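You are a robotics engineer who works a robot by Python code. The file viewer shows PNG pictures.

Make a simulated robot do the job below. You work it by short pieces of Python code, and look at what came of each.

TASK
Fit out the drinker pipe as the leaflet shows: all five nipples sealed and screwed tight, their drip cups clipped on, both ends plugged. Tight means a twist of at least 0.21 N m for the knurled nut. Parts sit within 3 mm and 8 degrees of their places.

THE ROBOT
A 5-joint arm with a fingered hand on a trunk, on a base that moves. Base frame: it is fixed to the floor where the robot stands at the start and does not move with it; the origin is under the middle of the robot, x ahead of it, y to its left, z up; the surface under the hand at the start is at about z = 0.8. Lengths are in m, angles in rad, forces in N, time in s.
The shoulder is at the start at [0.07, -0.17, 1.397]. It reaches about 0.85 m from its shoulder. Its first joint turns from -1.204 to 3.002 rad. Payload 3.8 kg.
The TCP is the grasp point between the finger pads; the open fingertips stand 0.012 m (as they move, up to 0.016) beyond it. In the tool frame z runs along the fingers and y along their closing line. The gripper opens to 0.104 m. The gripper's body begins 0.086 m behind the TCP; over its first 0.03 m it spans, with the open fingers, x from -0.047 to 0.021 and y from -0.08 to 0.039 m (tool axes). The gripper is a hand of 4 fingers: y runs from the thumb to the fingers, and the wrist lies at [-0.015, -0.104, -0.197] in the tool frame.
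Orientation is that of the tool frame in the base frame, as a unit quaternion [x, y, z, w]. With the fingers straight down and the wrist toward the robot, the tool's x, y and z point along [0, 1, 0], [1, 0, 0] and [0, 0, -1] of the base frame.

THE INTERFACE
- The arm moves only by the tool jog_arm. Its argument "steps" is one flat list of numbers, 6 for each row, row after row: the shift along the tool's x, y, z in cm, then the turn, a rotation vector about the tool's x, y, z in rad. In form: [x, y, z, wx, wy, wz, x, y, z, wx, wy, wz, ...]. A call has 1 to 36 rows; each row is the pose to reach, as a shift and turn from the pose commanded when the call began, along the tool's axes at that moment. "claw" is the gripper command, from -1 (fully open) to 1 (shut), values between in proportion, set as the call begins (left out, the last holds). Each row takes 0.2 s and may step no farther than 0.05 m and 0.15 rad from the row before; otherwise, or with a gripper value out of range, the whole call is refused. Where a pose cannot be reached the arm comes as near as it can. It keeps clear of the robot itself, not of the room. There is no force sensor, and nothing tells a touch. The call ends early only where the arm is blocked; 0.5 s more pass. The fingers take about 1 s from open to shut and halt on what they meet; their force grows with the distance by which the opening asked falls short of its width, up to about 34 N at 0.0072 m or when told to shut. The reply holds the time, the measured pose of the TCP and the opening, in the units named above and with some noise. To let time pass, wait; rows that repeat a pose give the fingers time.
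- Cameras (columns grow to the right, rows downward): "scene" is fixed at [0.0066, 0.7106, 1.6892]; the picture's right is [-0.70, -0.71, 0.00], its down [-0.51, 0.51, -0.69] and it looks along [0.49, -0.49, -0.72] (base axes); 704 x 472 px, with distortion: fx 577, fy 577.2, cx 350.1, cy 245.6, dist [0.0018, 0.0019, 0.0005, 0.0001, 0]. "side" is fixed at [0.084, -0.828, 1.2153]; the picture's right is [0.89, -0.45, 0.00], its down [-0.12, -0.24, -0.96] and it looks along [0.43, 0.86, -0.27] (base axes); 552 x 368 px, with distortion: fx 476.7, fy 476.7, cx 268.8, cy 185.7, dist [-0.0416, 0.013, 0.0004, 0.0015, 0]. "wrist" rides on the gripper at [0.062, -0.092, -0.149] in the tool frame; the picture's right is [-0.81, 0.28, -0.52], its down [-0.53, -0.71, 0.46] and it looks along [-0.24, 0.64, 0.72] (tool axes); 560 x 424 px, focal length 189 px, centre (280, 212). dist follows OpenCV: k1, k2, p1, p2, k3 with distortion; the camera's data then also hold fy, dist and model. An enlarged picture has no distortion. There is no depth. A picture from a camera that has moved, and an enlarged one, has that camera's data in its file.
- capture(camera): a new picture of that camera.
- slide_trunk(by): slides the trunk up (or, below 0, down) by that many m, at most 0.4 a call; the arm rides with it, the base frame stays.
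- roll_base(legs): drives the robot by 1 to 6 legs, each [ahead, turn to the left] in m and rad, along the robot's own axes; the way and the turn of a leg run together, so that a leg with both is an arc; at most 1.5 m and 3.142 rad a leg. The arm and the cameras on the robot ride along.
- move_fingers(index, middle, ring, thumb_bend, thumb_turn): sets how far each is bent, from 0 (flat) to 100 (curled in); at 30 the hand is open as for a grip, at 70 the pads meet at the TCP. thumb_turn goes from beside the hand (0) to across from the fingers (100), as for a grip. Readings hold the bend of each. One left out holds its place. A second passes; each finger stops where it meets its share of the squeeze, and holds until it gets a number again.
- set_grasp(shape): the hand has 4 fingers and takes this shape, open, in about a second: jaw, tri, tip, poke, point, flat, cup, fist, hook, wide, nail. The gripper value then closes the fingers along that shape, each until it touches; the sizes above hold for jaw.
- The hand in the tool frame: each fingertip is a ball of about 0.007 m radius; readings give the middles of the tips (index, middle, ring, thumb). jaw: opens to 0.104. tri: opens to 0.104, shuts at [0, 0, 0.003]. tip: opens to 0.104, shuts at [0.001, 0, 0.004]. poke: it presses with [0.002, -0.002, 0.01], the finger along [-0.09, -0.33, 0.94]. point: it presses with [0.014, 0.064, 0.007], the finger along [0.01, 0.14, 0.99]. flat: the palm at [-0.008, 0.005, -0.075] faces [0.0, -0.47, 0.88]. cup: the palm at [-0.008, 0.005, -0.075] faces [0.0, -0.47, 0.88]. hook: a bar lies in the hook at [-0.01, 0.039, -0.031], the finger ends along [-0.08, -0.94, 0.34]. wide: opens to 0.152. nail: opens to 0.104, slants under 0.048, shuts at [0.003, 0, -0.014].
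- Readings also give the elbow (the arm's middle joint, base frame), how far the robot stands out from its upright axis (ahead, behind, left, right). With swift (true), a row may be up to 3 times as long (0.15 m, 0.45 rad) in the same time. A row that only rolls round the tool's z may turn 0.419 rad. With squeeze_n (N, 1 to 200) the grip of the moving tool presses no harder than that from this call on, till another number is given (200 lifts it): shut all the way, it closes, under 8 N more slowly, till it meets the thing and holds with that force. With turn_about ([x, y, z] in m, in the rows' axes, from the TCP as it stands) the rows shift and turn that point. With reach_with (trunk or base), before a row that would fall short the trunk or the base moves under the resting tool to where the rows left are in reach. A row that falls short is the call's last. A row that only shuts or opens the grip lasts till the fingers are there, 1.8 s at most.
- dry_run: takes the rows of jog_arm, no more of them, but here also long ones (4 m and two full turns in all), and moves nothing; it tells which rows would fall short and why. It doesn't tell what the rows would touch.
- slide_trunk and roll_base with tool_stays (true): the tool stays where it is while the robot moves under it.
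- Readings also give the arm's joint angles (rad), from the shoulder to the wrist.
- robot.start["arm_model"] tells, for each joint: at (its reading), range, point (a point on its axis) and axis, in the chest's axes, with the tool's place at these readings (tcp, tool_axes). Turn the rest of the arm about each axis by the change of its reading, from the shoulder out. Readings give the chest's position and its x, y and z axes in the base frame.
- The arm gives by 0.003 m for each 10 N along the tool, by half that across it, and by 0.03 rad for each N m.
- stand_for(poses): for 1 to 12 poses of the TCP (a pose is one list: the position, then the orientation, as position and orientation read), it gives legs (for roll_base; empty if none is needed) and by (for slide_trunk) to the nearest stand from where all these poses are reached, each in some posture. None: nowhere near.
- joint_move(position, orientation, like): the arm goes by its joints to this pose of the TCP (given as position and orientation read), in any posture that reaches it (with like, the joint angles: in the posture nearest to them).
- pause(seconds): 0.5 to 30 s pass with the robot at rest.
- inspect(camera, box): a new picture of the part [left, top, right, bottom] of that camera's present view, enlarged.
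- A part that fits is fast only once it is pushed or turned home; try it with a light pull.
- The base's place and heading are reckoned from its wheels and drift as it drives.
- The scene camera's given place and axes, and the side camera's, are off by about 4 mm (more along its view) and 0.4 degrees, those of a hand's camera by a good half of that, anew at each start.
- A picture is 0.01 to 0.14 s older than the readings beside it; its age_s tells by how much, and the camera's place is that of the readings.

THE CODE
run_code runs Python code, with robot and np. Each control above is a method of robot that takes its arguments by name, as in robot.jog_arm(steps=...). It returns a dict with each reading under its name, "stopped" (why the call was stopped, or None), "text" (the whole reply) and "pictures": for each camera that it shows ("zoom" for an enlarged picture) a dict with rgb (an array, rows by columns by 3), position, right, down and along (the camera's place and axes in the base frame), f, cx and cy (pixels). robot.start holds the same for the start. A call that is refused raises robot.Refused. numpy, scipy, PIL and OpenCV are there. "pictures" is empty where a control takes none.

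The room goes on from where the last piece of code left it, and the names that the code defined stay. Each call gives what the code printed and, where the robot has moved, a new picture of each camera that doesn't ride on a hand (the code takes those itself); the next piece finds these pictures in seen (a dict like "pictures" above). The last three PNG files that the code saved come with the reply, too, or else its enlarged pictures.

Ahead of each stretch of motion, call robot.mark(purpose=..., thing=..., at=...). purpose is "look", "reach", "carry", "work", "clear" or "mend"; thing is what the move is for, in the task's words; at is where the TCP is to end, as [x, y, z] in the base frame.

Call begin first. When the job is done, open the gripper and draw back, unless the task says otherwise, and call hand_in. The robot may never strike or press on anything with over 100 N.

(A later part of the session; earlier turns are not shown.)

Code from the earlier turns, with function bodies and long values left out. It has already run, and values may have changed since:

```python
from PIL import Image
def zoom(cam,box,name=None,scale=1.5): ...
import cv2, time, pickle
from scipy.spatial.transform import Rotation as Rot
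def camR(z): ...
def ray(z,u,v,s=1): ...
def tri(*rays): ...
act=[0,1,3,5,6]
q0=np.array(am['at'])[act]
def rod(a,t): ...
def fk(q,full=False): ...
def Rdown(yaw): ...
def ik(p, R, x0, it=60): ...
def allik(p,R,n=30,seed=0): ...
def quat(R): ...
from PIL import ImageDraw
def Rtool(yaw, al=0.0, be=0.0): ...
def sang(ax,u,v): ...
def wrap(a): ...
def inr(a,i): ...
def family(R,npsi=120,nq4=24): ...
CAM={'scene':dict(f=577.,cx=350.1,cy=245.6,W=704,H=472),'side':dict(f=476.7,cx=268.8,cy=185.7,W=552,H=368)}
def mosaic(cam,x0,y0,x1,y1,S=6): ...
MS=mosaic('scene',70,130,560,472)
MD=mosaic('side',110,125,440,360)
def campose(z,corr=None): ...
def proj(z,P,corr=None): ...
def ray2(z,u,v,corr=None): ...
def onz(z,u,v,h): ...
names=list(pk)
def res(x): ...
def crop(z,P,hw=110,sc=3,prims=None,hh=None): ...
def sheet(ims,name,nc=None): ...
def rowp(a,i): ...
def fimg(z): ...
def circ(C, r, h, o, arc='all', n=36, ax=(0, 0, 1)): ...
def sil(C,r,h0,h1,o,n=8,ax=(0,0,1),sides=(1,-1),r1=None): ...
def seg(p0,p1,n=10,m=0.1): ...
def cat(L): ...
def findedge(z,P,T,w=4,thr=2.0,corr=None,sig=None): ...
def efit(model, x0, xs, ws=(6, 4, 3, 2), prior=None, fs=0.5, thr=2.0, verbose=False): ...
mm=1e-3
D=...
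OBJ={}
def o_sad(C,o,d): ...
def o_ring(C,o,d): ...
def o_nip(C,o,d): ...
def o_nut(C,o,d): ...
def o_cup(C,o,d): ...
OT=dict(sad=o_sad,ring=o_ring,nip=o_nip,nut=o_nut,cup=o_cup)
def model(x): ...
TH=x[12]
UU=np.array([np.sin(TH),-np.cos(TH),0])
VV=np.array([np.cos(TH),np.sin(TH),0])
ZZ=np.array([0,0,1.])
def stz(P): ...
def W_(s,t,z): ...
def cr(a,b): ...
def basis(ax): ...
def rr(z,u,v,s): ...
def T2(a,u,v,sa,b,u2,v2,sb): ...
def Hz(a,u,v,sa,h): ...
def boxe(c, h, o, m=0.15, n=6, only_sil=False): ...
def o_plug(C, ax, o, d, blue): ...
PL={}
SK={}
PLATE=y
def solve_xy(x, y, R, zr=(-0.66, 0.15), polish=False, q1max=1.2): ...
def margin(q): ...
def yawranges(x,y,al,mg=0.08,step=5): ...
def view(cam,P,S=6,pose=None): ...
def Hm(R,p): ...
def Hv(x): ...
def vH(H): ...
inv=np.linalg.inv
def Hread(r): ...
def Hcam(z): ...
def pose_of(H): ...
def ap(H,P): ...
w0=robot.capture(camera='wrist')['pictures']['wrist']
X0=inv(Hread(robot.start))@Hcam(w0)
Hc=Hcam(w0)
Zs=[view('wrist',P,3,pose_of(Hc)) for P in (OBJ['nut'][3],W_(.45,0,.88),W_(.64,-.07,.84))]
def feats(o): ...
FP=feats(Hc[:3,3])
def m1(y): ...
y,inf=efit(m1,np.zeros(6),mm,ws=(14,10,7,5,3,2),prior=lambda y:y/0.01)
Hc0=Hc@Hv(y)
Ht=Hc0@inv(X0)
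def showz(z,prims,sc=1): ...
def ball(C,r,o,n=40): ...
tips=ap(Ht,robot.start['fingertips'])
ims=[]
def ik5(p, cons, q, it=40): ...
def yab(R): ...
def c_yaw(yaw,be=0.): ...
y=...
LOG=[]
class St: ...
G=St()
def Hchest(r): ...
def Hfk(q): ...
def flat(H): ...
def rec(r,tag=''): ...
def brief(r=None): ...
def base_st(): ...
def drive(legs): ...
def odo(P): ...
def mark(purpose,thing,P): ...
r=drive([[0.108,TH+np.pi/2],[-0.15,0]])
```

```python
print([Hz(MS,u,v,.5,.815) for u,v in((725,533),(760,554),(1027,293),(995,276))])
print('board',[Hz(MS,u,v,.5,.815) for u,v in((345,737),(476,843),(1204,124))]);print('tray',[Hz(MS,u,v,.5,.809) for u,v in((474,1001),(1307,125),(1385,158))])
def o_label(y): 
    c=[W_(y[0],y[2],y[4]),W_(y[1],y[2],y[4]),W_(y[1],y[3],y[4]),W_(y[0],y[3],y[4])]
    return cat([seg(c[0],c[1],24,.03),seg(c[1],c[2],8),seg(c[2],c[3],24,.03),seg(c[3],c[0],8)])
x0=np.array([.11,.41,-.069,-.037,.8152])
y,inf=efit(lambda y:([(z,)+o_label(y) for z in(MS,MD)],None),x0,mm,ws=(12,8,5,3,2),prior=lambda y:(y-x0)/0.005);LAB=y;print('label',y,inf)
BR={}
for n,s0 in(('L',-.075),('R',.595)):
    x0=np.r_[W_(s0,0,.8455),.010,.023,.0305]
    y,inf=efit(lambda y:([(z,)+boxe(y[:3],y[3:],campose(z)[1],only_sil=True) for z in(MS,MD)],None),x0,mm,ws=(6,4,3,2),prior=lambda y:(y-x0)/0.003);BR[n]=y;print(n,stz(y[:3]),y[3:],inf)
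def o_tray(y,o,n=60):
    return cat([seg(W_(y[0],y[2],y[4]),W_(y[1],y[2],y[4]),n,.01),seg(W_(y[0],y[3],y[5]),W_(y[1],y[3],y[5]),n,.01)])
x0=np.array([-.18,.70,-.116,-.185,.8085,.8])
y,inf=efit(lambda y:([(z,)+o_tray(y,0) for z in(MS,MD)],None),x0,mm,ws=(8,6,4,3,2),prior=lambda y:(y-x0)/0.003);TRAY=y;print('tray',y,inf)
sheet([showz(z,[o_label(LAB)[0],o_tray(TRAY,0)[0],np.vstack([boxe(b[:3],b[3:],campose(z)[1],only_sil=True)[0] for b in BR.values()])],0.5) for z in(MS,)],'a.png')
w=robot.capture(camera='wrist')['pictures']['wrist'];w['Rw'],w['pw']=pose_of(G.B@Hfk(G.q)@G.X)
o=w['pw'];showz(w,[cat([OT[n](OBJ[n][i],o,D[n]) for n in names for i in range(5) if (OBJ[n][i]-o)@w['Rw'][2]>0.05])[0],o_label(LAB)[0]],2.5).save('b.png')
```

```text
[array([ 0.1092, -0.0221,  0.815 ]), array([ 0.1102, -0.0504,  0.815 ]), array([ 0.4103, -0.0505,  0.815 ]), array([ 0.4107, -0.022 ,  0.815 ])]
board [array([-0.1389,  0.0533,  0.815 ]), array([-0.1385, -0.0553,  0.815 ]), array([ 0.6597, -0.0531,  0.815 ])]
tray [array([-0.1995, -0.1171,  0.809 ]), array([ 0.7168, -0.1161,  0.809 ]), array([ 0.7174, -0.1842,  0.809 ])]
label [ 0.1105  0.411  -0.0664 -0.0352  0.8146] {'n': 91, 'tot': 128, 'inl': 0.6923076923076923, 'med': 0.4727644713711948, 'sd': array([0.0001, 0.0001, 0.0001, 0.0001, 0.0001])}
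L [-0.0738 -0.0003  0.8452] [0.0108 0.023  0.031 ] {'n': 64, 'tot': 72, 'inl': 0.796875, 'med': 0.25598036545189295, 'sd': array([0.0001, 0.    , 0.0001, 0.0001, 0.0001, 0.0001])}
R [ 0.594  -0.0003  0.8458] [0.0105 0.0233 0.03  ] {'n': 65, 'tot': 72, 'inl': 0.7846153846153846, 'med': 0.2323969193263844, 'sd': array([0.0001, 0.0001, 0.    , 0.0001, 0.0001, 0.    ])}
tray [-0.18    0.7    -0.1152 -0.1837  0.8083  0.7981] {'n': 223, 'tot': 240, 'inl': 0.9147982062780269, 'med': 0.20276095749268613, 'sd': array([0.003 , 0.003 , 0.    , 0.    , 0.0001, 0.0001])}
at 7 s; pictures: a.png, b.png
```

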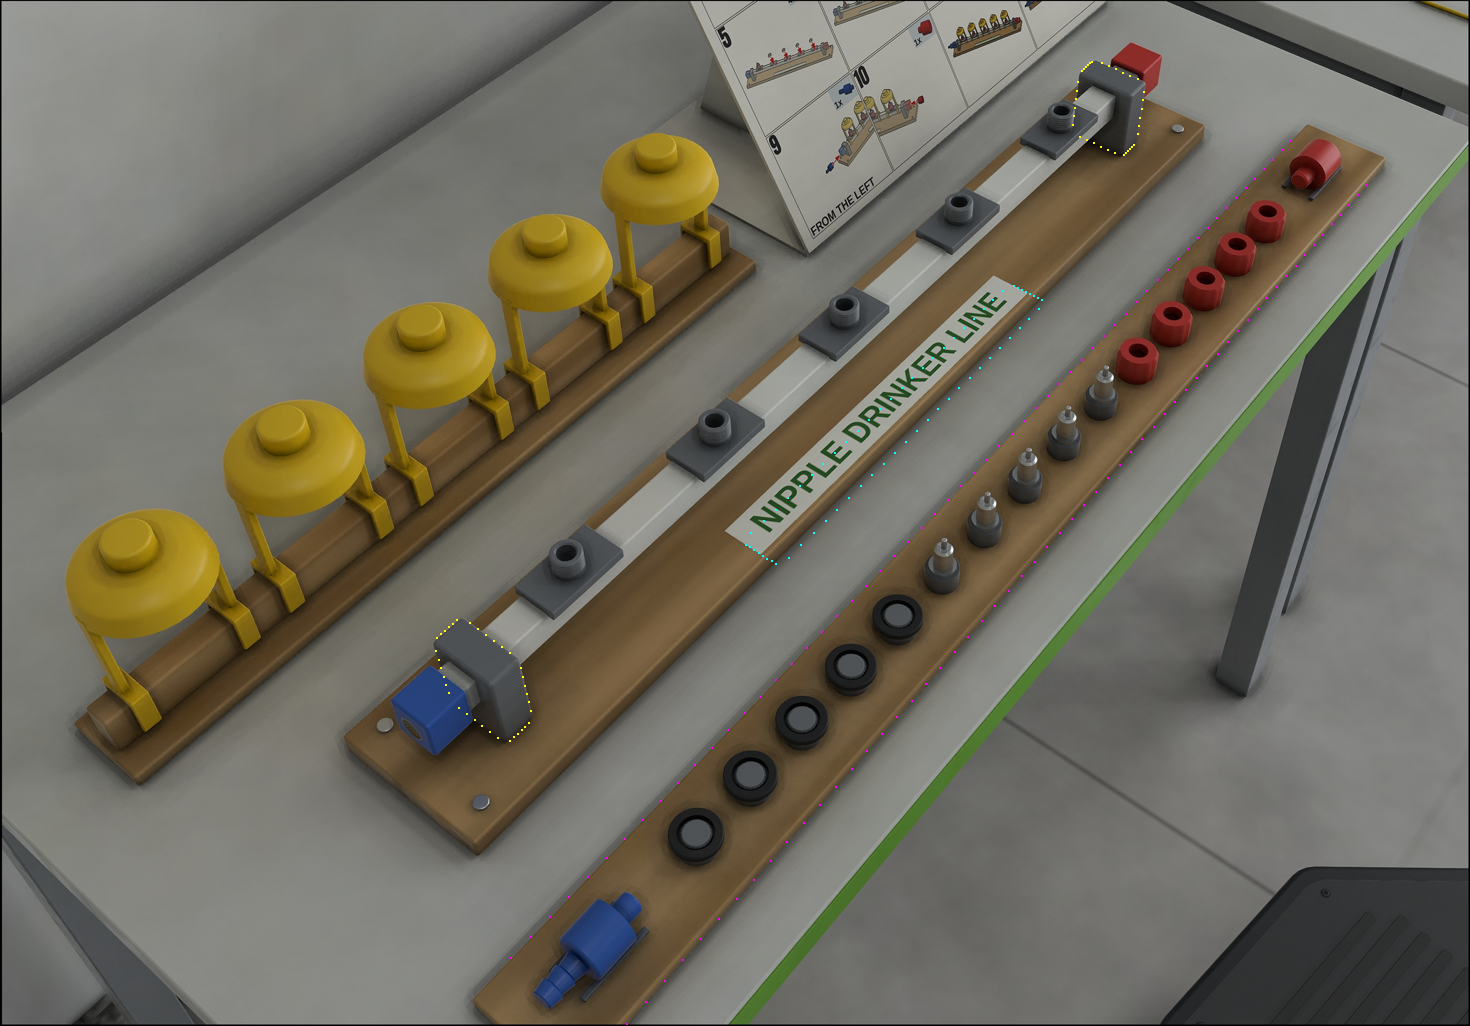

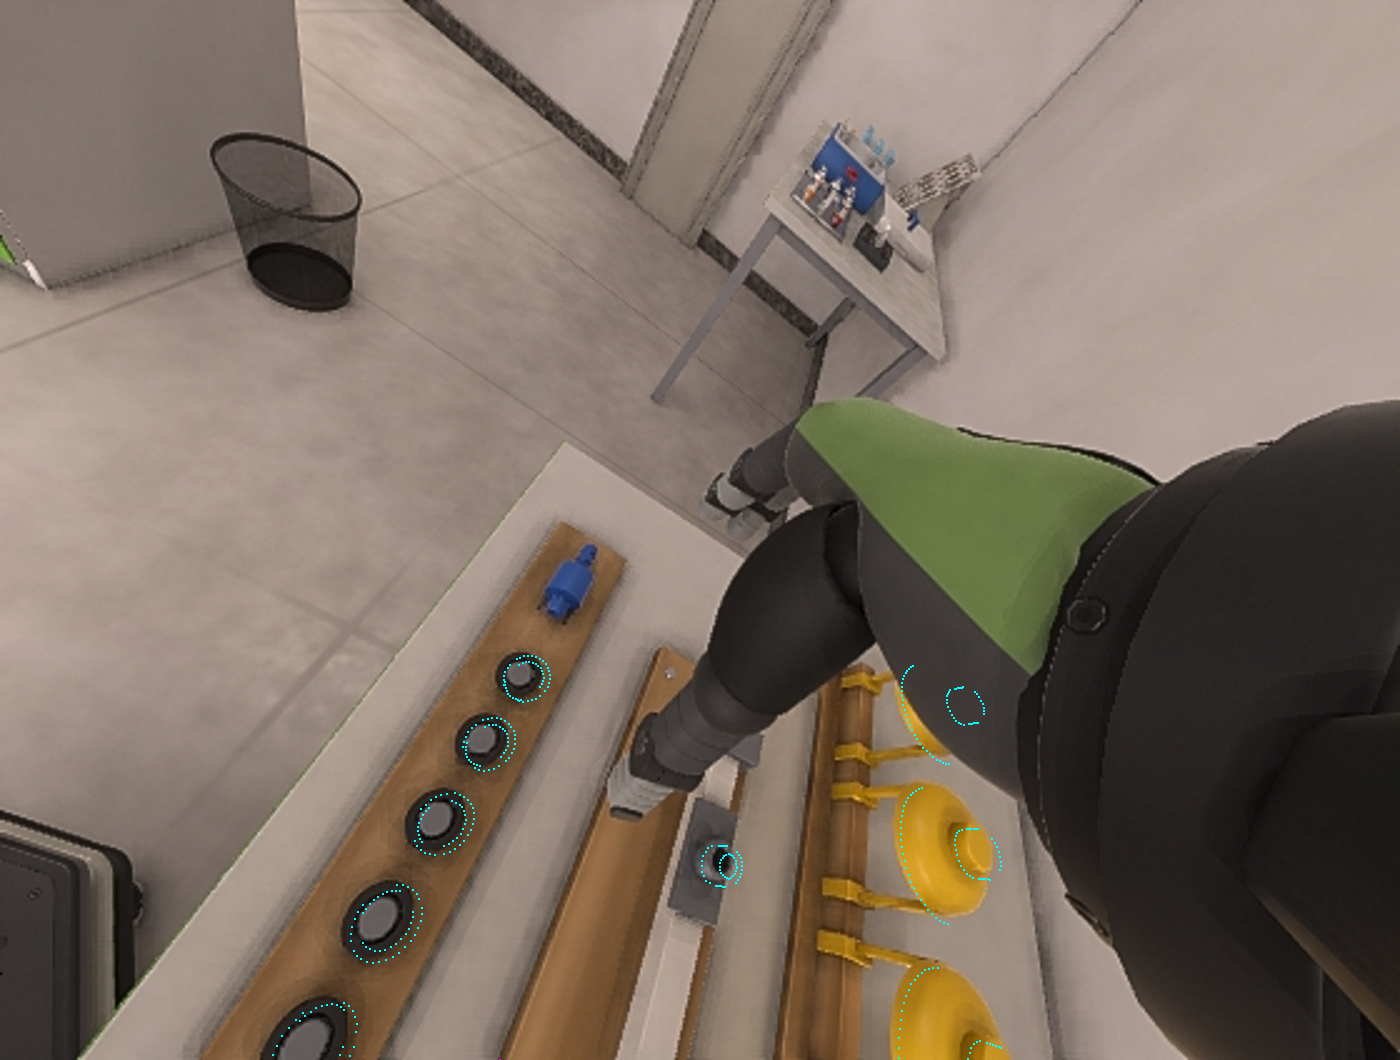

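```python
x0=np.array([.11,.41,-.0505,-.022,.8152])
y,inf=efit(lambda y:([(z,)+o_label(y) for z in(MS,MD)],None),x0,mm,ws=(5,3,2),prior=lambda y:(y-x0)/0.005);LAB=y;print('label',y,inf)
def rnd(PT,o,rho,C):
    P,T=PT;n=np.cross(T,P-o);n/=np.linalg.norm(n,axis=1)[:,None];n*=np.sign(np.sum(n*(P-C),axis=1))[:,None];return P+rho*n,T
def o_ringonly(C,o,d,ax=(0,0,1)):
    c=np.array(C)-.0025*np.array(ax)
    return cat([circ(C,d[0]*mm,-.0002,o,(110,250),14,ax),rnd(circ(C,d[1]*mm-.001,-.001,o,(95,265),18,ax),o,.001,c),rnd(circ(C,d[1]*mm-.001,d[2]*mm+.001,o,(-85,85),18,ax),o,.001,c)])
def o_ring(C,o,d):
    c=np.array(C)-[0,0,.0025]
    return cat([circ(C,d[0]*mm,-.0002,o,(110,250),14),rnd(circ(C,d[1]*mm-.001,-.001,o,(95,265),18),o,.001,c)]+[rnd(circ(C,d[1]*mm-.001,d[2]*mm+.001,o,a,7),o,.001,c) for a in((-88,-45),(45,88))]+[circ(C,d[3]*mm,d[4]*mm,o,(110,250),12)])
x0=np.array([.824,.011,.0155,-.005,.0085,-.001])
y,inf=efit(lambda y:([(z,)+cat([o_ring(np.r_[OBJ['ring'][i][:2],y[0]],campose(z)[1],y[1:]/mm) for i in range(5)]) for z in(MS,MD)],None),x0,mm,ws=(4,3,2),prior=lambda y:(y-x0)/0.001);print('ring',y,inf)
OT['ring']=o_ring;D['ring']=y[1:]/mm;OBJ['ring'][:,2]=y[0]
HAVE={n:[True]*5 for n in names};HAVE['plug']={'blue':True,'red':True};EXTRA=[]
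def scene_feats(o):
    Q=[]
    for n in names:
        for i in range(5):
            if HAVE[n][i] and np.hypot(*(OBJ[n][i]-o)[:2])>0.045: Q.append(OT[n](OBJ[n][i],o,D[n]))
            elif n=='nip' and np.hypot(*(OBJ[n][i]-o)[:2])>0.045: Q+=[circ(OBJ[n][i],D[n][2]*mm,D[n][3]*mm,o,'near',16),sil(OBJ[n][i],D[n][2]*mm,-.030,-.039,o,6)]
    for i in range(5):
        Q.append(boxe(W_(.13*i,0,(PLATE[2]+PLATE[3])/2),[PLATE[0],PLATE[1],(PLATE[2]-PLATE[3])/2],o,only_sil=True,n=7))
    for b in list(SK.values())+list(BR.values()): Q.append(boxe(b[:3],b[3:6],o,only_sil=True))
    for n,ax in(('blue',UU),('red',-UU)):
        if HAVE['plug'][n]: Q.append(o_plug(PL[n][:3],ax,o,PL[n][3:]/mm,0))
    Q.append(o_label(LAB))
    y=TRAY
    Q+=[seg(W_(y[0],y[2],y[4]),W_(y[1],y[2],y[4]),70,.01)] if stz(o)[1]<-.13 else []
    for i in range(4):
        sg=1 if stz(o)[1]<0 else -1
        Q+=[seg(W_(.13*i+.036,sg*PLATE[4],PLATE[5]+PLATE[4]),W_(.13*i+.094,sg*PLATE[4],PLATE[5]+PLATE[4]),6)]
    Q+=[f(o) for f in EXTRA]
    return cat(Q)
def handmask(held=0.):
    m=np.zeros((424,560),np.uint8)
    cv2.fillPoly(m,[(np.array([(790,390),(870,385),(1150,460),(1400,380),(1400,1060),(1160,1060),(1015,820),(915,755),(860,665),(780,730),(690,680),(700,570),(770,500),(770,440)])/2.5).astype(np.int32)],255)
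    zc=dict(Rw=G.X[:3,:3].T,pw=G.X[:3,3],f=189.2,cx=280,cy=212);tp=proj(zc,np.array(G.last['fingertips'])).astype(int)
    cv2.line(m,(300,262),tuple(map(int,tp[3])),255,44)
    for k in(0,1): cv2.line(m,(318,182),tuple(map(int,tp[k])),255,30)
    if held: cv2.circle(m,tuple(map(int,proj(zc,[0,0,.006])[0])),int(held),255,-1)
    return m
def visible(P,Hc,m):
    z=dict(f=189.2,cx=280,cy=212);z['Rw'],z['pw']=pose_of(Hc);dep=(P-z['pw'])@z['Rw'][2];uv=proj(z,P);ok=(dep>0.04)&(uv[:,0]>6)&(uv[:,0]<554)&(uv[:,1]>6)&(uv[:,1]<418)&np.isfinite(uv).all(1)
    ui=np.clip(np.nan_to_num(uv),0,[559,423]).astype(int);return ok&(m[ui[:,1],ui[:,0]]==0),uv
def wzoom(box,Hc):
    z=zoom('wrist',[float(b) for b in box]);z['cam']='wrist';z['Rw'],z['pw']=pose_of(Hc);return z
def localize(coarse=False,held=0,focus=None,show='loc.png',ntile=3):
    Hc=G.B@Hfk(G.q)@G.X;m=handmask(held)
    w=robot.capture(camera='wrist')['pictures']['wrist'];w['cam']='wrist';w['blur']=0.6;G.w=w
    P,T=scene_feats(Hc[:3,3]);ok,uv=visible(P,Hc,m);P,T=P[ok],T[ok]
    if coarse:
        I=cv2.GaussianBlur(fimg(w),(0,0),0.7);gx=cv2.Sobel(I,cv2.CV_32F,1,0)/8;gy=cv2.Sobel(I,cv2.CV_32F,0,1)/8;w['Rw'],w['pw']=pose_of(Hc)
        t=proj(w,P+1e-4*T)-proj(w,P);t/=np.linalg.norm(t,axis=1)[:,None];best=(-1,)
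        for a in np.arange(-.021,.0211,.001):
            for b in np.arange(-.021,.0211,.001):
                u=np.clip(np.round(proj(w,P-[a,b,0])),0,[559,423]).astype(int)
                sc_=np.minimum(np.linalg.norm(-gx[u[:,1],u[:,0]]*t[:,1:2]+gy[u[:,1],u[:,0]]*t[:,0:1],axis=1),15).mean()
                if sc_>best[0]: best=(sc_,a,b)
        Hc=Hm(np.eye(3),[best[1],best[2],0])@Hc;print('coarse',np.round(best,4))
    def fit(Zs,Hc,ws):
        P,T=scene_feats(Hc[:3,3]);ok,uv=visible(P,Hc,m);P,T=P[ok],T[ok];L=[]
        for z in Zs:
            z['Rw'],z['pw']=pose_of(Hc);u=proj(z,P);k=(u[:,0]>4)&(u[:,0]<556)&(u[:,1]>4)&(u[:,1]<420)
            if k.any(): L.append((z,P[k],T[k]))
        def m1(y):
            ps=pose_of(Hc@Hv(y))
            for z in Zs: z['Rw'],z['pw']=ps
            return L,None
        y,inf=efit(m1,np.zeros(6),mm,ws=ws,prior=lambda y:y/0.005);m1(y);return Hc@Hv(y),inf,L
    Hc,inf,L=fit([w],Hc,(3,2.5,2))
    P,T=scene_feats(Hc[:3,3]);ok,uv=visible(P,Hc,m);uv=uv[ok];wt=1/(np.linalg.norm(P[ok]-Hc[:3,3],axis=1))**2;Zs=[]
    if focus is not None:
        Zs.append(view('wrist',focus,5,pose_of(Hc)))
    bw,bh=560/3,424/3
    for k in range(ntile):
        best=(0,)
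        for x0 in np.linspace(0,560-bw,17):
            for y0 in np.linspace(0,424-bh,15):
                k_=(uv[:,0]>x0+3)&(uv[:,0]<x0+bw-3)&(uv[:,1]>y0+3)&(uv[:,1]<y0+bh-3)
                if wt[k_].sum()>best[0]: best=(wt[k_].sum(),x0,y0,k_)
        if best[0]==0: break
        wt=wt*~best[3];Zs.append(wzoom([best[1],best[2],best[1]+bw,best[2]+bh],Hc))
    Hc,inf,L=fit(Zs,Hc,(5,3,2,2));G.Zs=Zs
    Ht=Hc@inv(G.X);pred=G.B@Hfk(G.q);G.Hc=Hc;G.Ht=Ht;G.B=Ht@inv(Hfk(G.q));d=Ht[:3,3]-pred[:3,3]
    LOC.append(dict(q=G.q.copy(),cz=G.cz,Hc=Hc,last=LOG[-1][3],given=Hcam(w)))
    print('loc: tcp stz',stz(Ht[:3,3]),'vs pred mm',np.round([d@UU/mm,d@VV/mm,d[2]/mm],2),'drot mrad',np.round(Rot.from_matrix(Ht[:3,:3]@pred[:3,:3].T).as_rotvec()*1e3,1),'n %d inl %.2f med %.2f'%(inf['n'],inf['inl'],inf['med']),'sd',np.round(inf['sd'][3:]/mm,2))
    if show: sheet([showz(z,[P]) for z,P,T in L],show,2)
    return Ht
LOC=[]
t=time.time();localize(coarse=True);print(time.time()-t,base_st(),G.B[2,3],G.B[:3,2])
```

```text
label [ 0.1099  0.4101 -0.0508 -0.0206  0.8157] {'n': 128, 'tot': 128, 'inl': 1.0, 'med': 0.0952327385488807, 'sd': array([0.0001, 0.0001, 0.    , 0.    , 0.    ])}
ring [ 0.8241  0.0106  0.0154 -0.0049  0.0082 -0.0004] {'n': 568, 'tot': 580, 'inl': 0.8679577464788732, 'med': 0.1847971740647886, 'sd': array([0.    , 0.    , 0.    , 0.0001, 0.    , 0.0001])}
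coarse [12.6935  0.006  -0.001 ]
loc: tcp stz [-0.0471 -0.1197  1.0243] vs pred mm [0.32 6.06 0.81] drot mrad [-1.1  1.1 -7.9] n 576 inl 0.90 med 0.23 sd [0.19 0.23 0.14]
6.742357969284058 [ 0.4138 -0.5251 90.1275] 1.3934647560725746 [0.0011 0.0011 1.    ]
at 7 s; pictures: loc.png
```

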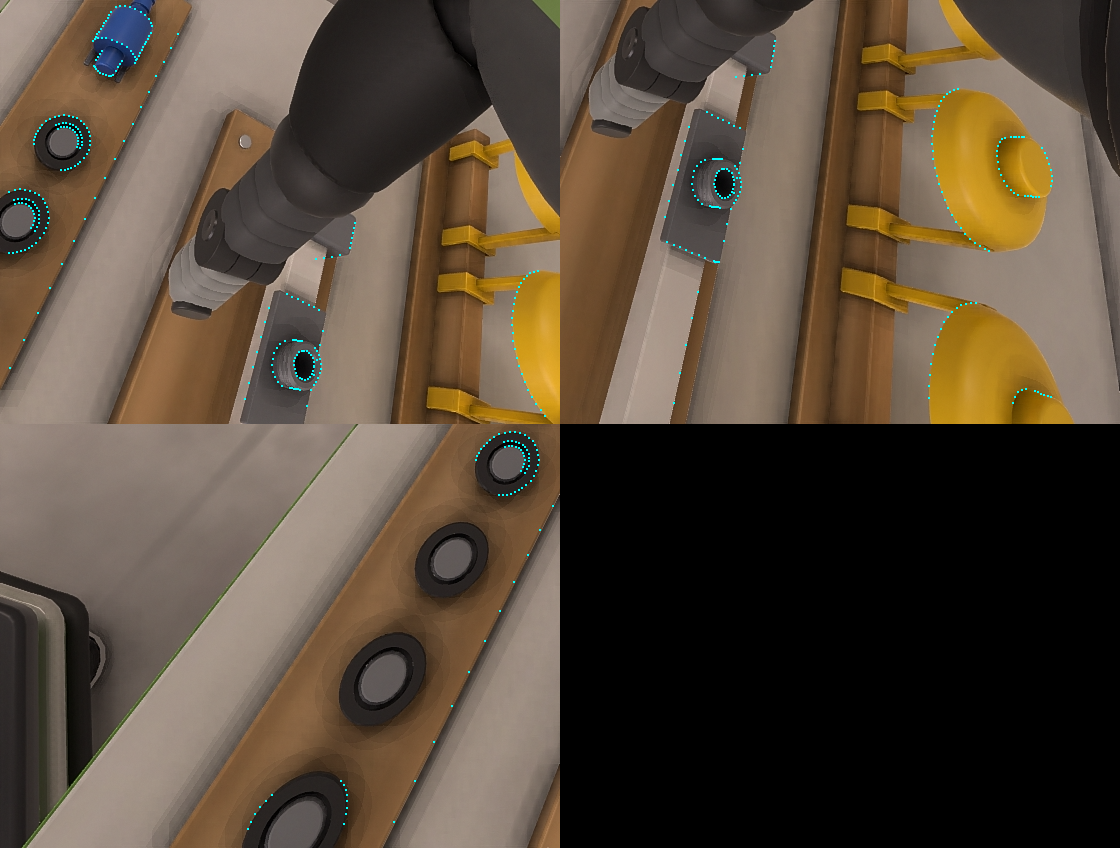

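```python
def rows_from(qs):
    H0=inv(Hfk(G.q));out=[]
    for q in qs:
        v=vH(H0@Hfk(q));out+=list(v[3:]*100)+list(v[:3])
    return [float(round(a,5)) for a in out]
def retime(path,v=0.04,w=0.12,nmin=2):
    # path: dense list of q; eased timing within row limits
    Hs=[Hfk(q) for q in path];c=[0]
    for a,b in zip(Hs[:-1],Hs[1:]):
        d=vH(inv(a)@b);c.append(c[-1]+max(np.linalg.norm(d[3:])/v,np.linalg.norm(d[:3])/w,1e-9))
    c=np.array(c);L=c[-1];n=max(nmin,int(np.ceil(L+1.2)))
    wts=np.ones(n)
    if n>=3: wts[0]=0.5;wts[-1]=0.3
    if n>=6: wts[1]=0.9;wts[-2]=0.7
    while L*wts.max()/wts.sum()>1.15: wts=np.insert(wts,len(wts)//2,1.)
    s=np.cumsum(wts)/wts.sum()*L;path=np.array(path)
    return [np.array([np.interp(si,c,path[:,j]) for j in range(5)]) for si in s]
def jog(qs,check=True,**kw):
    st=rows_from(qs)
    if check:
        d=robot.dry_run(steps=st)
        if 'every row is in reach' not in d: raise RuntimeError(d['text'])
    r=robot.jog_arm(steps=st,**kw);G.q=np.array(qs[-1][:5]);rec(r,'jog');G.txt=r['text']
    extra=[k for k in r if k not in robot.start and k!='pictures']
    if extra: print('EXTRA',{k:r[k] for k in extra})
    return r
def jline(q1,n=24): return [G.q+(q1[:5]-G.q)*t for t in np.linspace(0,1,n)]
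def pathinfo(qs,dz=0):
    P=np.array([stz((G.B@Hfk(q))[:3,3]) for q in qs]);tilt=[np.degrees(np.arccos(-(G.B@Hfk(q))[2,2])) for q in qs]
    print('path n',len(qs),'z',np.round(P[:,2]+dz,3),'max tilt %.1f'%max(tilt));return P
def trunk(by):
    r=robot.slide_trunk(by=float(by));G.cz+=by;G.B=Hm(np.eye(3),[0,0,by])@G.B;return rec(r,'trunk')
def plan(Hmap,qn=None,mg=0.04):
    # -> q, trunk shift from now
    Hr=inv(G.B)@Hmap;p=Hr[:3,3];R=Hr[:3,:3]
    if qn is None:
        S=[s for s in solve_xy(p[0],p[1],R) if margin(s)>mg]
        if not S: return None
        qn=min(S,key=lambda s:np.abs(s[:5]-G.q).sum())
    x,e=ik(p+[0,0,1.2],R,np.r_[qn[:5],1.2+p[2]-fk(qn[:5])[0][2]]) if False else ik6(p,R,qn[:5])
    if e>1e-5 or margin(x)<0.01: return None
    return x[:5],x[5]
def ik6(p,R,q):
    x=np.r_[q,p[2]-fk(q)[0][2]];up=G.B[:3,:3].T@ZZ
    for _ in range(40):
        pp,RR,pts,axs=fk(x[:5],True);e=np.r_[p-pp-x[5]*up,0.3*Rot.from_matrix(R@RR.T).as_rotvec()]
        if np.linalg.norm(e)<1e-7: break
        J=np.zeros((6,6));J[:3,5]=up
        for i in range(5): J[:3,i]=cr(axs[i],pp-pts[i]);J[3:,i]=0.3*axs[i]
        dx=np.linalg.solve(J.T@J+1e-10*np.eye(6),J.T@e);x+=dx*min(1,0.2/np.abs(dx).max())
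    return x,np.linalg.norm(e)
def Hgrip(P,yaw,g,al=0.,be=0.):
    # tool pose that puts tool point g on map point P; yaw (deg) from the direction along the table (-s)
    R=Rtool(TH+np.pi/2+np.radians(yaw),np.radians(al),np.radians(be));return Hm(R,np.asarray(P)-R@np.asarray(g))
def clawfor(w): return float(1-2*w/0.104)
def tcp(): return stz((G.B@Hfk(G.q))[:3,3])
gR=np.array([0,0,.008]);Pr=OBJ['ring'][0]-[0,0,.0025]
q,dz=plan(Hgrip(Pr,48,gR));print(q,dz,G.cz+dz)
qs=retime(jline(q));pathinfo(qs)
mark('reach','sealing ring 1',Pr)
jog(qs,claw=clawfor(.046),squeeze_n=8);brief()
trunk(dz+0.04);brief();print(G.last['fingertips'])
localize(focus=Pr)
```

```text
[-0.7989  2.1114  1.6593  0.458   1.4593] -0.263970050375808 1.132029949624192
code23:29: RuntimeWarning: invalid value encountered in arccos
  P=np.array([stz((G.B@Hfk(q))[:3,3]) for q in qs]);tilt=[np.degrees(np.arccos(-(G.B@Hfk(q))[2,2])) for q in qs]
path n 9 z [1.027 1.034 1.041 1.05  1.06  1.07  1.081 1.09  1.094] max tilt 1.6
EXTRA {"joints allow a turn about the tool's z of": [0.0, 0.0]}
t 9.3 dq [-0.     0.001 -0.001  0.003 -0.   ] dpose(tool) mm [-0.6 -1.1  0.1] mrad [0.  1.3 0.7] chest [0.0831, -0.0786, 1.397] cz 1.3960 w 0.0458 bend [52.0, 53.0, 95.0, 52.0, 100.0]
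t 12.3 dq [0.001 0.003 0.001 0.003 0.002] dpose(tool) mm [-0.1 -0.8 -1.7] mrad [-0.2  1.4  0.7] chest [0.0832, -0.0771, 1.1719] cz 1.1720 w 0.0458 bend [52.0, 53.0, 95.0, 52.0, 100.0]
[[0.0095, 0.0304, 0.0043], [-0.0089, 0.0297, 0.0043], [-0.0243, -0.0076, -0.055], [0.0, -0.0313, 0.0033]]
loc: tcp stz [-0.0628 -0.1509  0.8709] vs pred mm [-0.66 -1.25  1.33] drot mrad [-3.  -0.   3.1] n 207 inl 0.77 med 0.30 sd [0.21 0.21 0.12]
at 12 s; pictures: scene, side, loc.png
```

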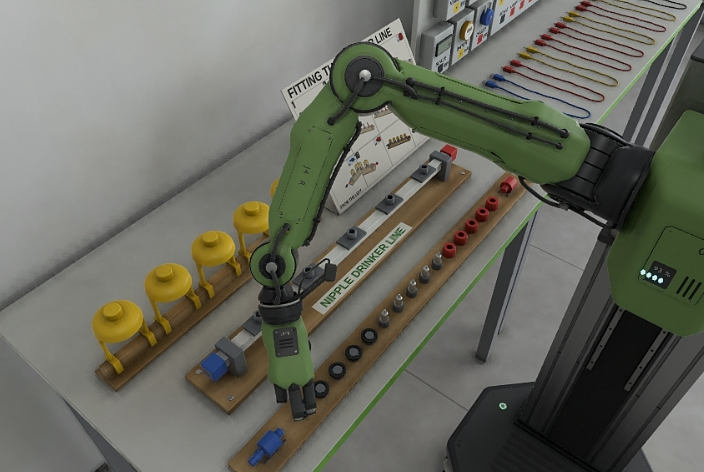

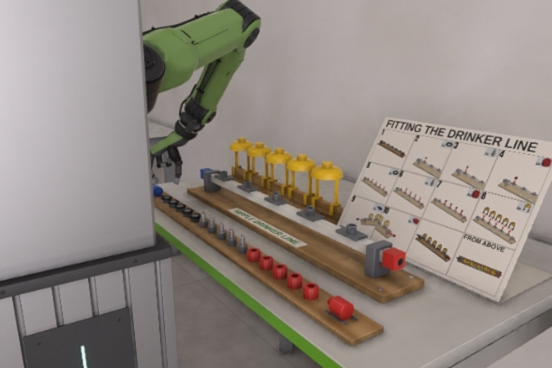

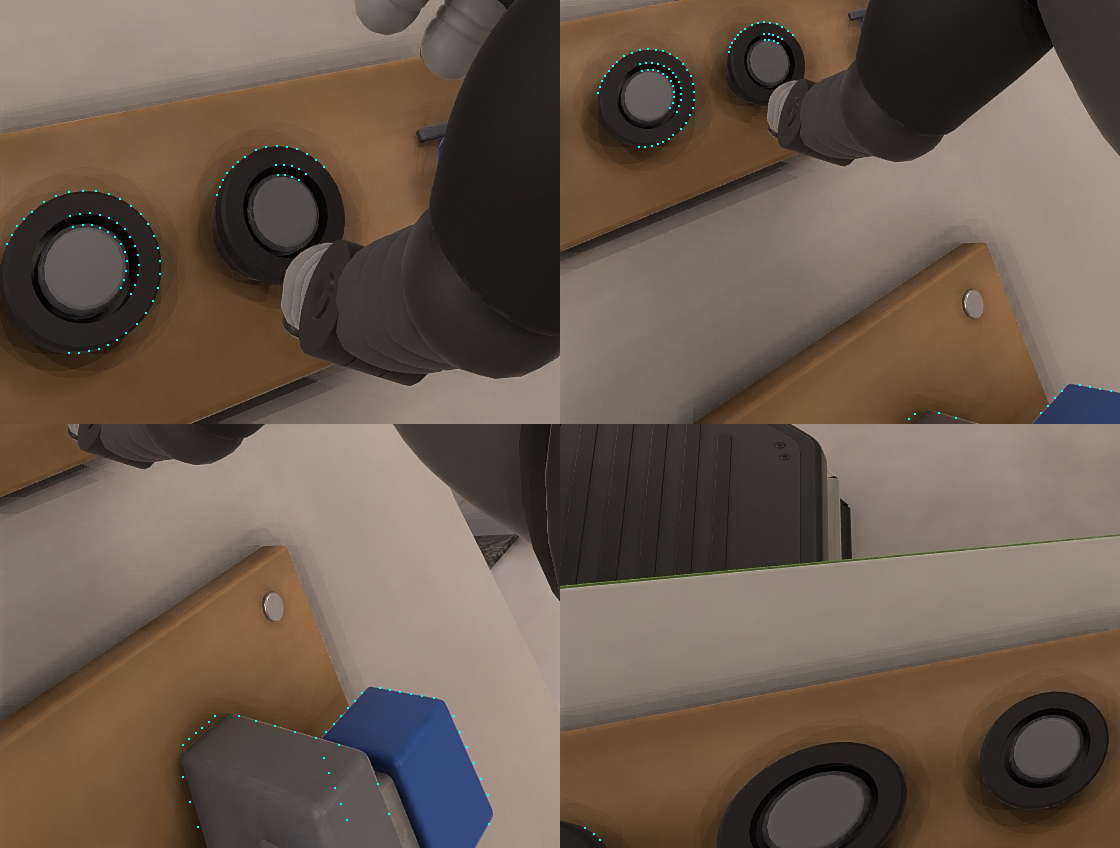

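```python
import warnings;warnings.filterwarnings('ignore')
_old=scene_feats
def scene_feats(o):
    Q=[]
    for n in names:
        for i in range(5):
            far=np.hypot(*(OBJ[n][i]-o)[:2])
            if HAVE[n][i] and (far>0.03 or n=='ring'): Q.append(OT[n](OBJ[n][i],o,D[n]))
            elif n=='nut' and HAVE[n][i]: Q.append(circ(OBJ[n][i],D[n][0]*mm,0,o,'all',24))
            elif n=='nip' and far>0.03: Q+=[circ(OBJ[n][i],D[n][2]*mm,D[n][3]*mm,o,'near',16),sil(OBJ[n][i],D[n][2]*mm,-.030,-.039,o,6)]
    for i in range(5):
        Q.append(boxe(W_(.13*i,0,(PLATE[2]+PLATE[3])/2),[PLATE[0],PLATE[1],(PLATE[2]-PLATE[3])/2],o,only_sil=True,n=7))
    for b in list(SK.values())+list(BR.values()): Q.append(boxe(b[:3],b[3:6],o,only_sil=True))
    for n,ax in(('blue',UU),('red',-UU)):
        if HAVE['plug'][n]: Q.append(o_plug(PL[n][:3],ax,o,PL[n][3:]/mm,0))
    Q.append(o_label(LAB))
    y=TRAY
    Q+=[seg(W_(y[0],y[2],y[4]),W_(y[1],y[2],y[4]),70,.01)] if stz(o)[1]<-.13 else []
    Q+=[seg(W_(y[0],-.1848,y[4]),W_(y[1],-.1848,y[4]),70,.01)] if stz(o)[1]>-.17 else []
    for i in range(4):
        sg=1 if stz(o)[1]<0 else -1
        Q+=[seg(W_(.13*i+.036,sg*PLATE[4],PLATE[5]+PLATE[4]),W_(.13*i+.094,sg*PLATE[4],PLATE[5]+PLATE[4]),6)]
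    Q+=[f(o) for f in EXTRA]
    return cat(Q)
localize(focus=Pr,show='a.png')
tp=np.array(G.last['fingertips'])[[0,1,3]];tips=ap(G.Ht,tp);ims=[];FZ={}
for cam in('scene','side','wrist'):
    z=view(cam,tips.mean(0),6 if cam!='wrist' else 4,pose_of(G.Hc));FZ[cam]=z
    ims.append(crop(z,tips.mean(0),{'scene':130,'side':110,'wrist':190}[cam],{'scene':3,'side':3.5,'wrist':2}[cam],[np.vstack([ball(t_,.007,campose(z)[1])[0] for t_ in tips])]))
sheet(ims,'b.png',2)
```

```text
loc: tcp stz [-0.0629 -0.1509  0.8708] vs pred mm [-0.06  0.01 -0.09] drot mrad [-0.9  0.2 -0.8] n 380 inl 0.75 med 0.31 sd [0.13 0.15 0.08]
at 12 s; pictures: a.png, b.png
```

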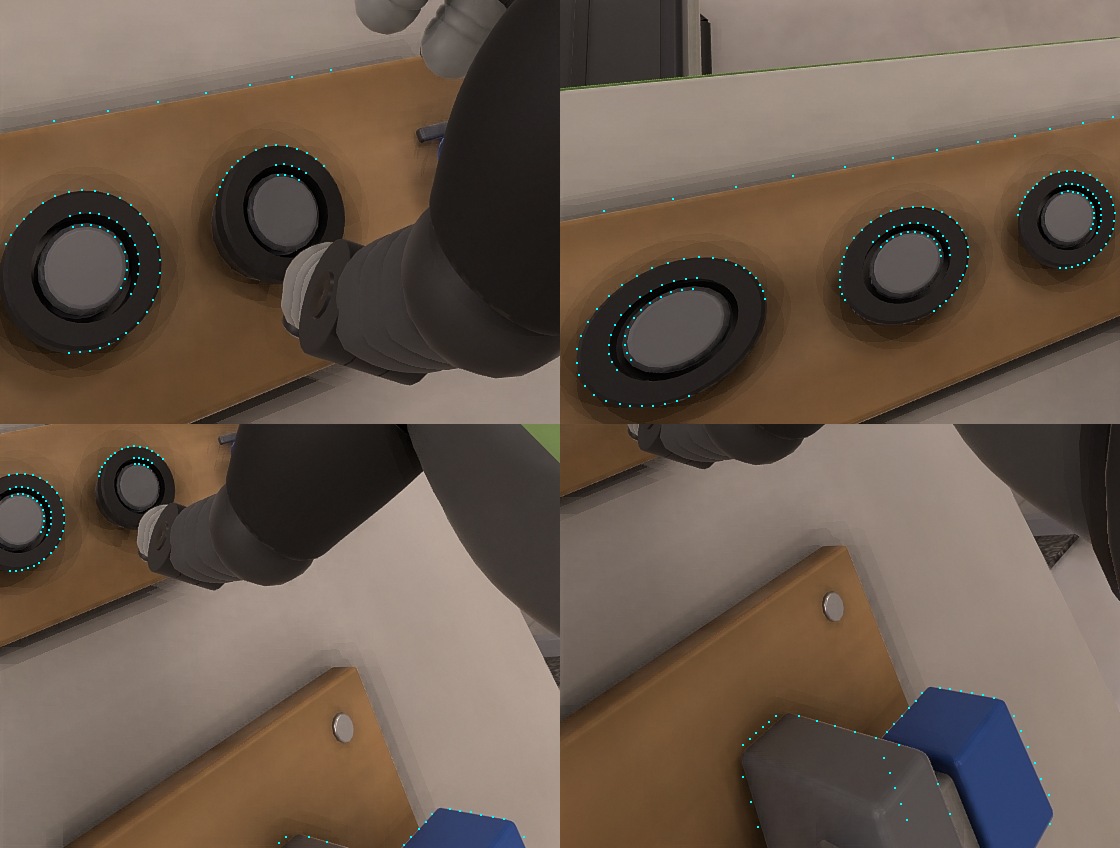

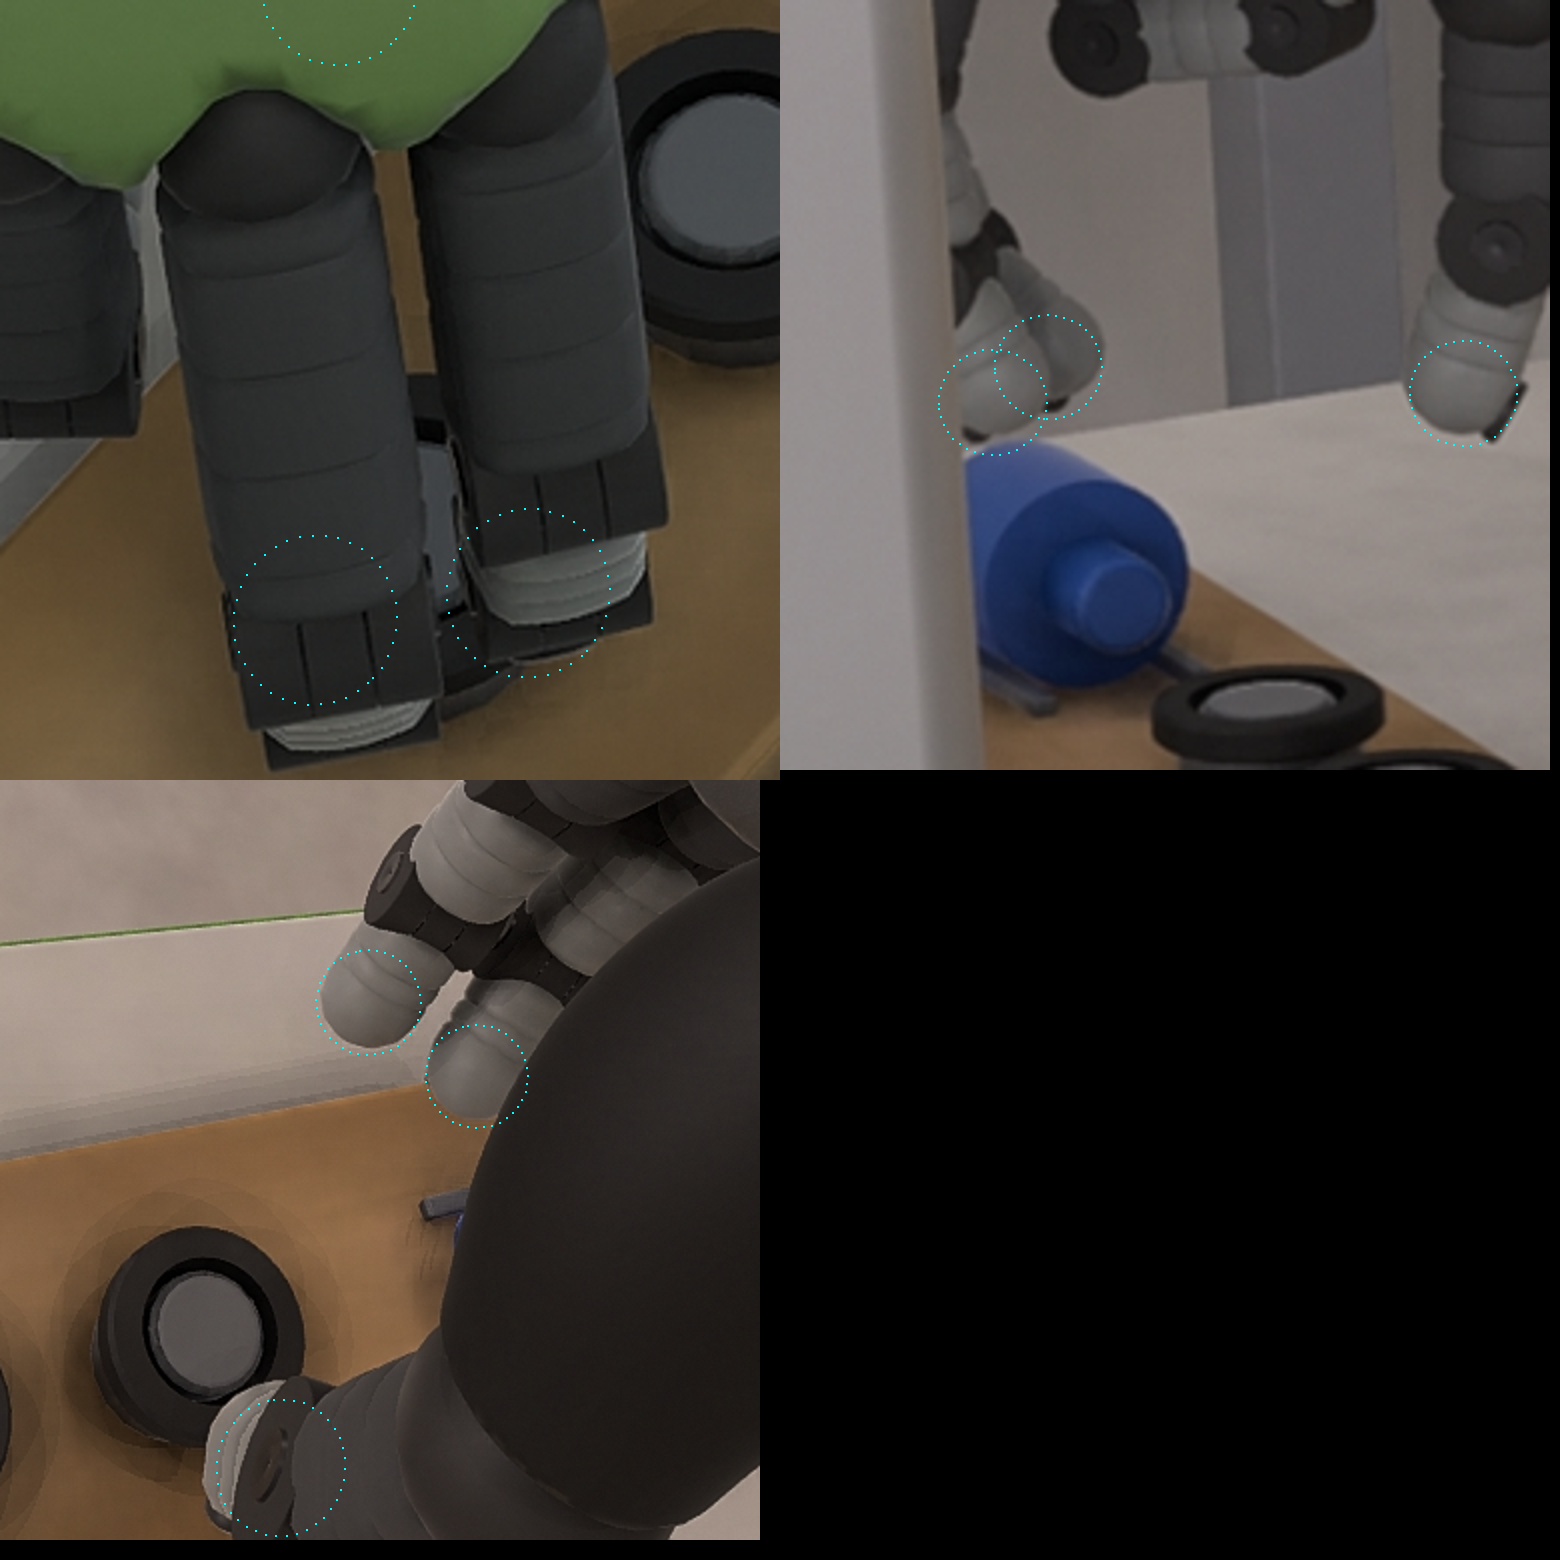

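```python
def arcimg(z,C,r,a0,a1,n=14):
    # silhouette arc of a ball, angles in the picture (deg, 0=right, 90=down)
    R,o=campose(z);d=C-o;d/=np.linalg.norm(d);e1=R[0]-d*(d@R[0]);e1/=np.linalg.norm(e1);e2=cr(d,e1);a=np.radians(np.linspace(a0,a1,n))
    return C+r*(np.outer(np.cos(a),e1)+np.outer(np.sin(a),e2)),np.outer(-np.sin(a),e1)+np.outer(np.cos(a),e2)
def m1(y):
    t_=ap(G.Ht,tp+y[:3]+y[4:].reshape(3,3));r=y[3];s_,w_=FZ['side'],FZ['wrist']
    return [(s_,)+cat([arcimg(s_,t_[0],r,0,85),arcimg(s_,t_[1],r,-30,70),arcimg(s_,t_[2],r,75,195)]),(w_,)+cat([arcimg(w_,t_[0],r,30,200),arcimg(w_,t_[1],r,90,200),arcimg(w_,t_[2],r,170,250)])],None
x0=np.r_[.0008,-.001,-.0025,.007,np.zeros(9)]
y,inf=efit(m1,x0,mm,ws=(5,4,3,2),prior=lambda y:(y-x0)/np.r_[[.003]*3,.0005,[.0004]*9]);print(y[:4]/mm,y[4:].reshape(3,3)/mm,inf)
L,_=m1(y);sheet([crop(z,tips.mean(0),hw,sc_,[P]) for (z,P,T),hw,sc_ in zip(L,(110,190),(3.5,2))],'a.png')
print([ (l['Hc']@inv(G.X))[2,3]-l['last']['position'][2] for l in LOC])
```

```text
[ 0.9387 -0.5032 -2.5838  6.9319] [[-0.0708 -0.413  -0.4171]
 [ 0.5148 -0.5046 -0.2605]
 [-0.4423  0.9266  0.6762]] {'n': 83, 'tot': 84, 'inl': 0.9397590361445783, 'med': 0.2066400192777964, 'sd': array([0.0002, 0.0002, 0.0002, 0.0001, 0.0003, 0.0002, 0.0003, 0.0002, 0.0003, 0.0003, 0.0002, 0.0003, 0.0003])}
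[np.float64(-0.0036579228371296235), np.float64(-0.003602023777807273), np.float64(-0.003688010046097645)]
at 12 s; pictures: a.png
```

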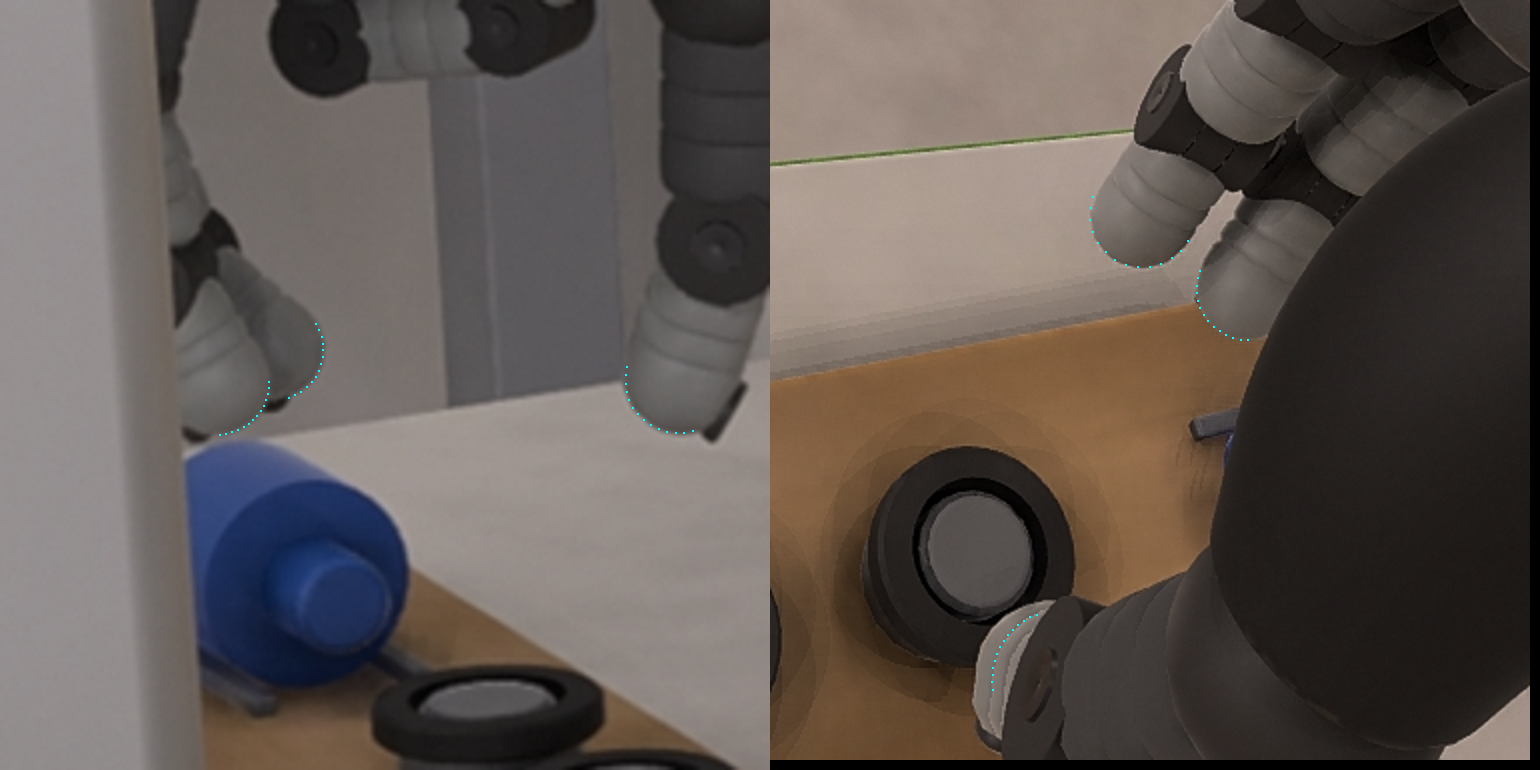

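```python
Td=Hm(np.eye(3),[.0009,-.0005,-.0026]);G.X=inv(Td)@G.X;G.Ht=G.Hc@inv(G.X);G.B=G.Ht@inv(Hfk(G.q))
def cur(): return G.B@Hfk(G.q)
def err(P,g):
    H=cur();d=np.asarray(P)-ap(H,g);dt=H[:3,:3].T@(d*[1,1,0]);print('target - grip: tool x,y mm',np.round(dt[:2]/mm,2),'dz mm %.1f'%(d[2]/mm));return dt[:2],d[2]
def nudge(P,g,**kw):
    # shift sideways (orientation kept) so that tool point g is plumb over P; returns trunk shift still needed
    H=cur();Hd=H.copy();Hd[:3,3]+=np.asarray(P)-ap(H,g);q,dz=plan(Hd,G.q)
    print('nudge dq',np.round(q-G.q,4),'z moves mm %.1f'%(((G.B@Hfk(q))[2,3]-H[2,3])/mm))
    jog(retime(jline(q,6),nmin=1),**kw);return dz
gR=np.array([.0002,.0005,.0038])
e,dz=err(Pr,gR)
if abs(e[0])>.0008 or abs(e[1])>.0012: dz=nudge(Pr,gR);brief();localize(focus=Pr,ntile=2);e,dz=err(Pr,gR)
trunk(dz);brief();localize(focus=Pr,ntile=2,show='a.png');err(Pr,gR)
def look(P,cams=('scene','side','wrist'),name='b.png',prims=None,S=6,sc=1.3):
    ims=[];G.V={}
    for cam in cams:
        z=view(cam,P,S if cam!='wrist' else min(S,5),pose_of(cur()@G.X));G.V[cam]=z
        ims.append(showz(z,prims(campose(z)[1]) if prims else [],sc))
    sheet(ims,name,2 if len(ims)>1 else 1)
look(Pr)
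```

```text
target - grip: tool x,y mm [-1.4  -1.41] dz mm -48.0
nudge dq [-0.0014 -0.002  -0.0066  0.0059 -0.0024] z moves mm -0.2
EXTRA {"joints allow a turn about the tool's z of": [0.0, 0.0]}
t 12.8 dq [0.001 0.003 0.002 0.    0.002] dpose(tool) mm [ 2.3  0.1 -1.5] mrad [-0.2  1.4  0.7] chest [0.0833, -0.0771, 1.1719] cz 1.1720 w 0.0458 bend [52.0, 53.0, 95.0, 52.0, 100.0]
loc: tcp stz [-0.0613 -0.1491  0.8729] vs pred mm [ 0.7   0.1  -0.34] drot mrad [ 2.3  7.3 -1.8] n 361 inl 0.78 med 0.28 sd [0.14 0.26 0.12]
target - grip: tool x,y mm [-0.46  0.52] dz mm -47.5
t 14.0 dq [ 0.002  0.003 -0.004  0.005  0.004] dpose(tool) mm [-1.6 -0.8 -1.4] mrad [-0.2  1.5  0.7] chest [0.082, -0.0777, 1.1253] cz 1.1245 w 0.0458 bend [52.0, 53.0, 95.0, 52.0, 100.0]
loc: tcp stz [-0.0624 -0.1482  0.8258] vs pred mm [-1.11  0.89  0.41] drot mrad [-2.  10.   0.9] n 328 inl 0.76 med 0.32 sd [0.14 0.23 0.08]
target - grip: tool x,y mm [0.92 0.41] dz mm -0.4
at 14 s; pictures: scene, side, loc.png, a.png, b.png
```

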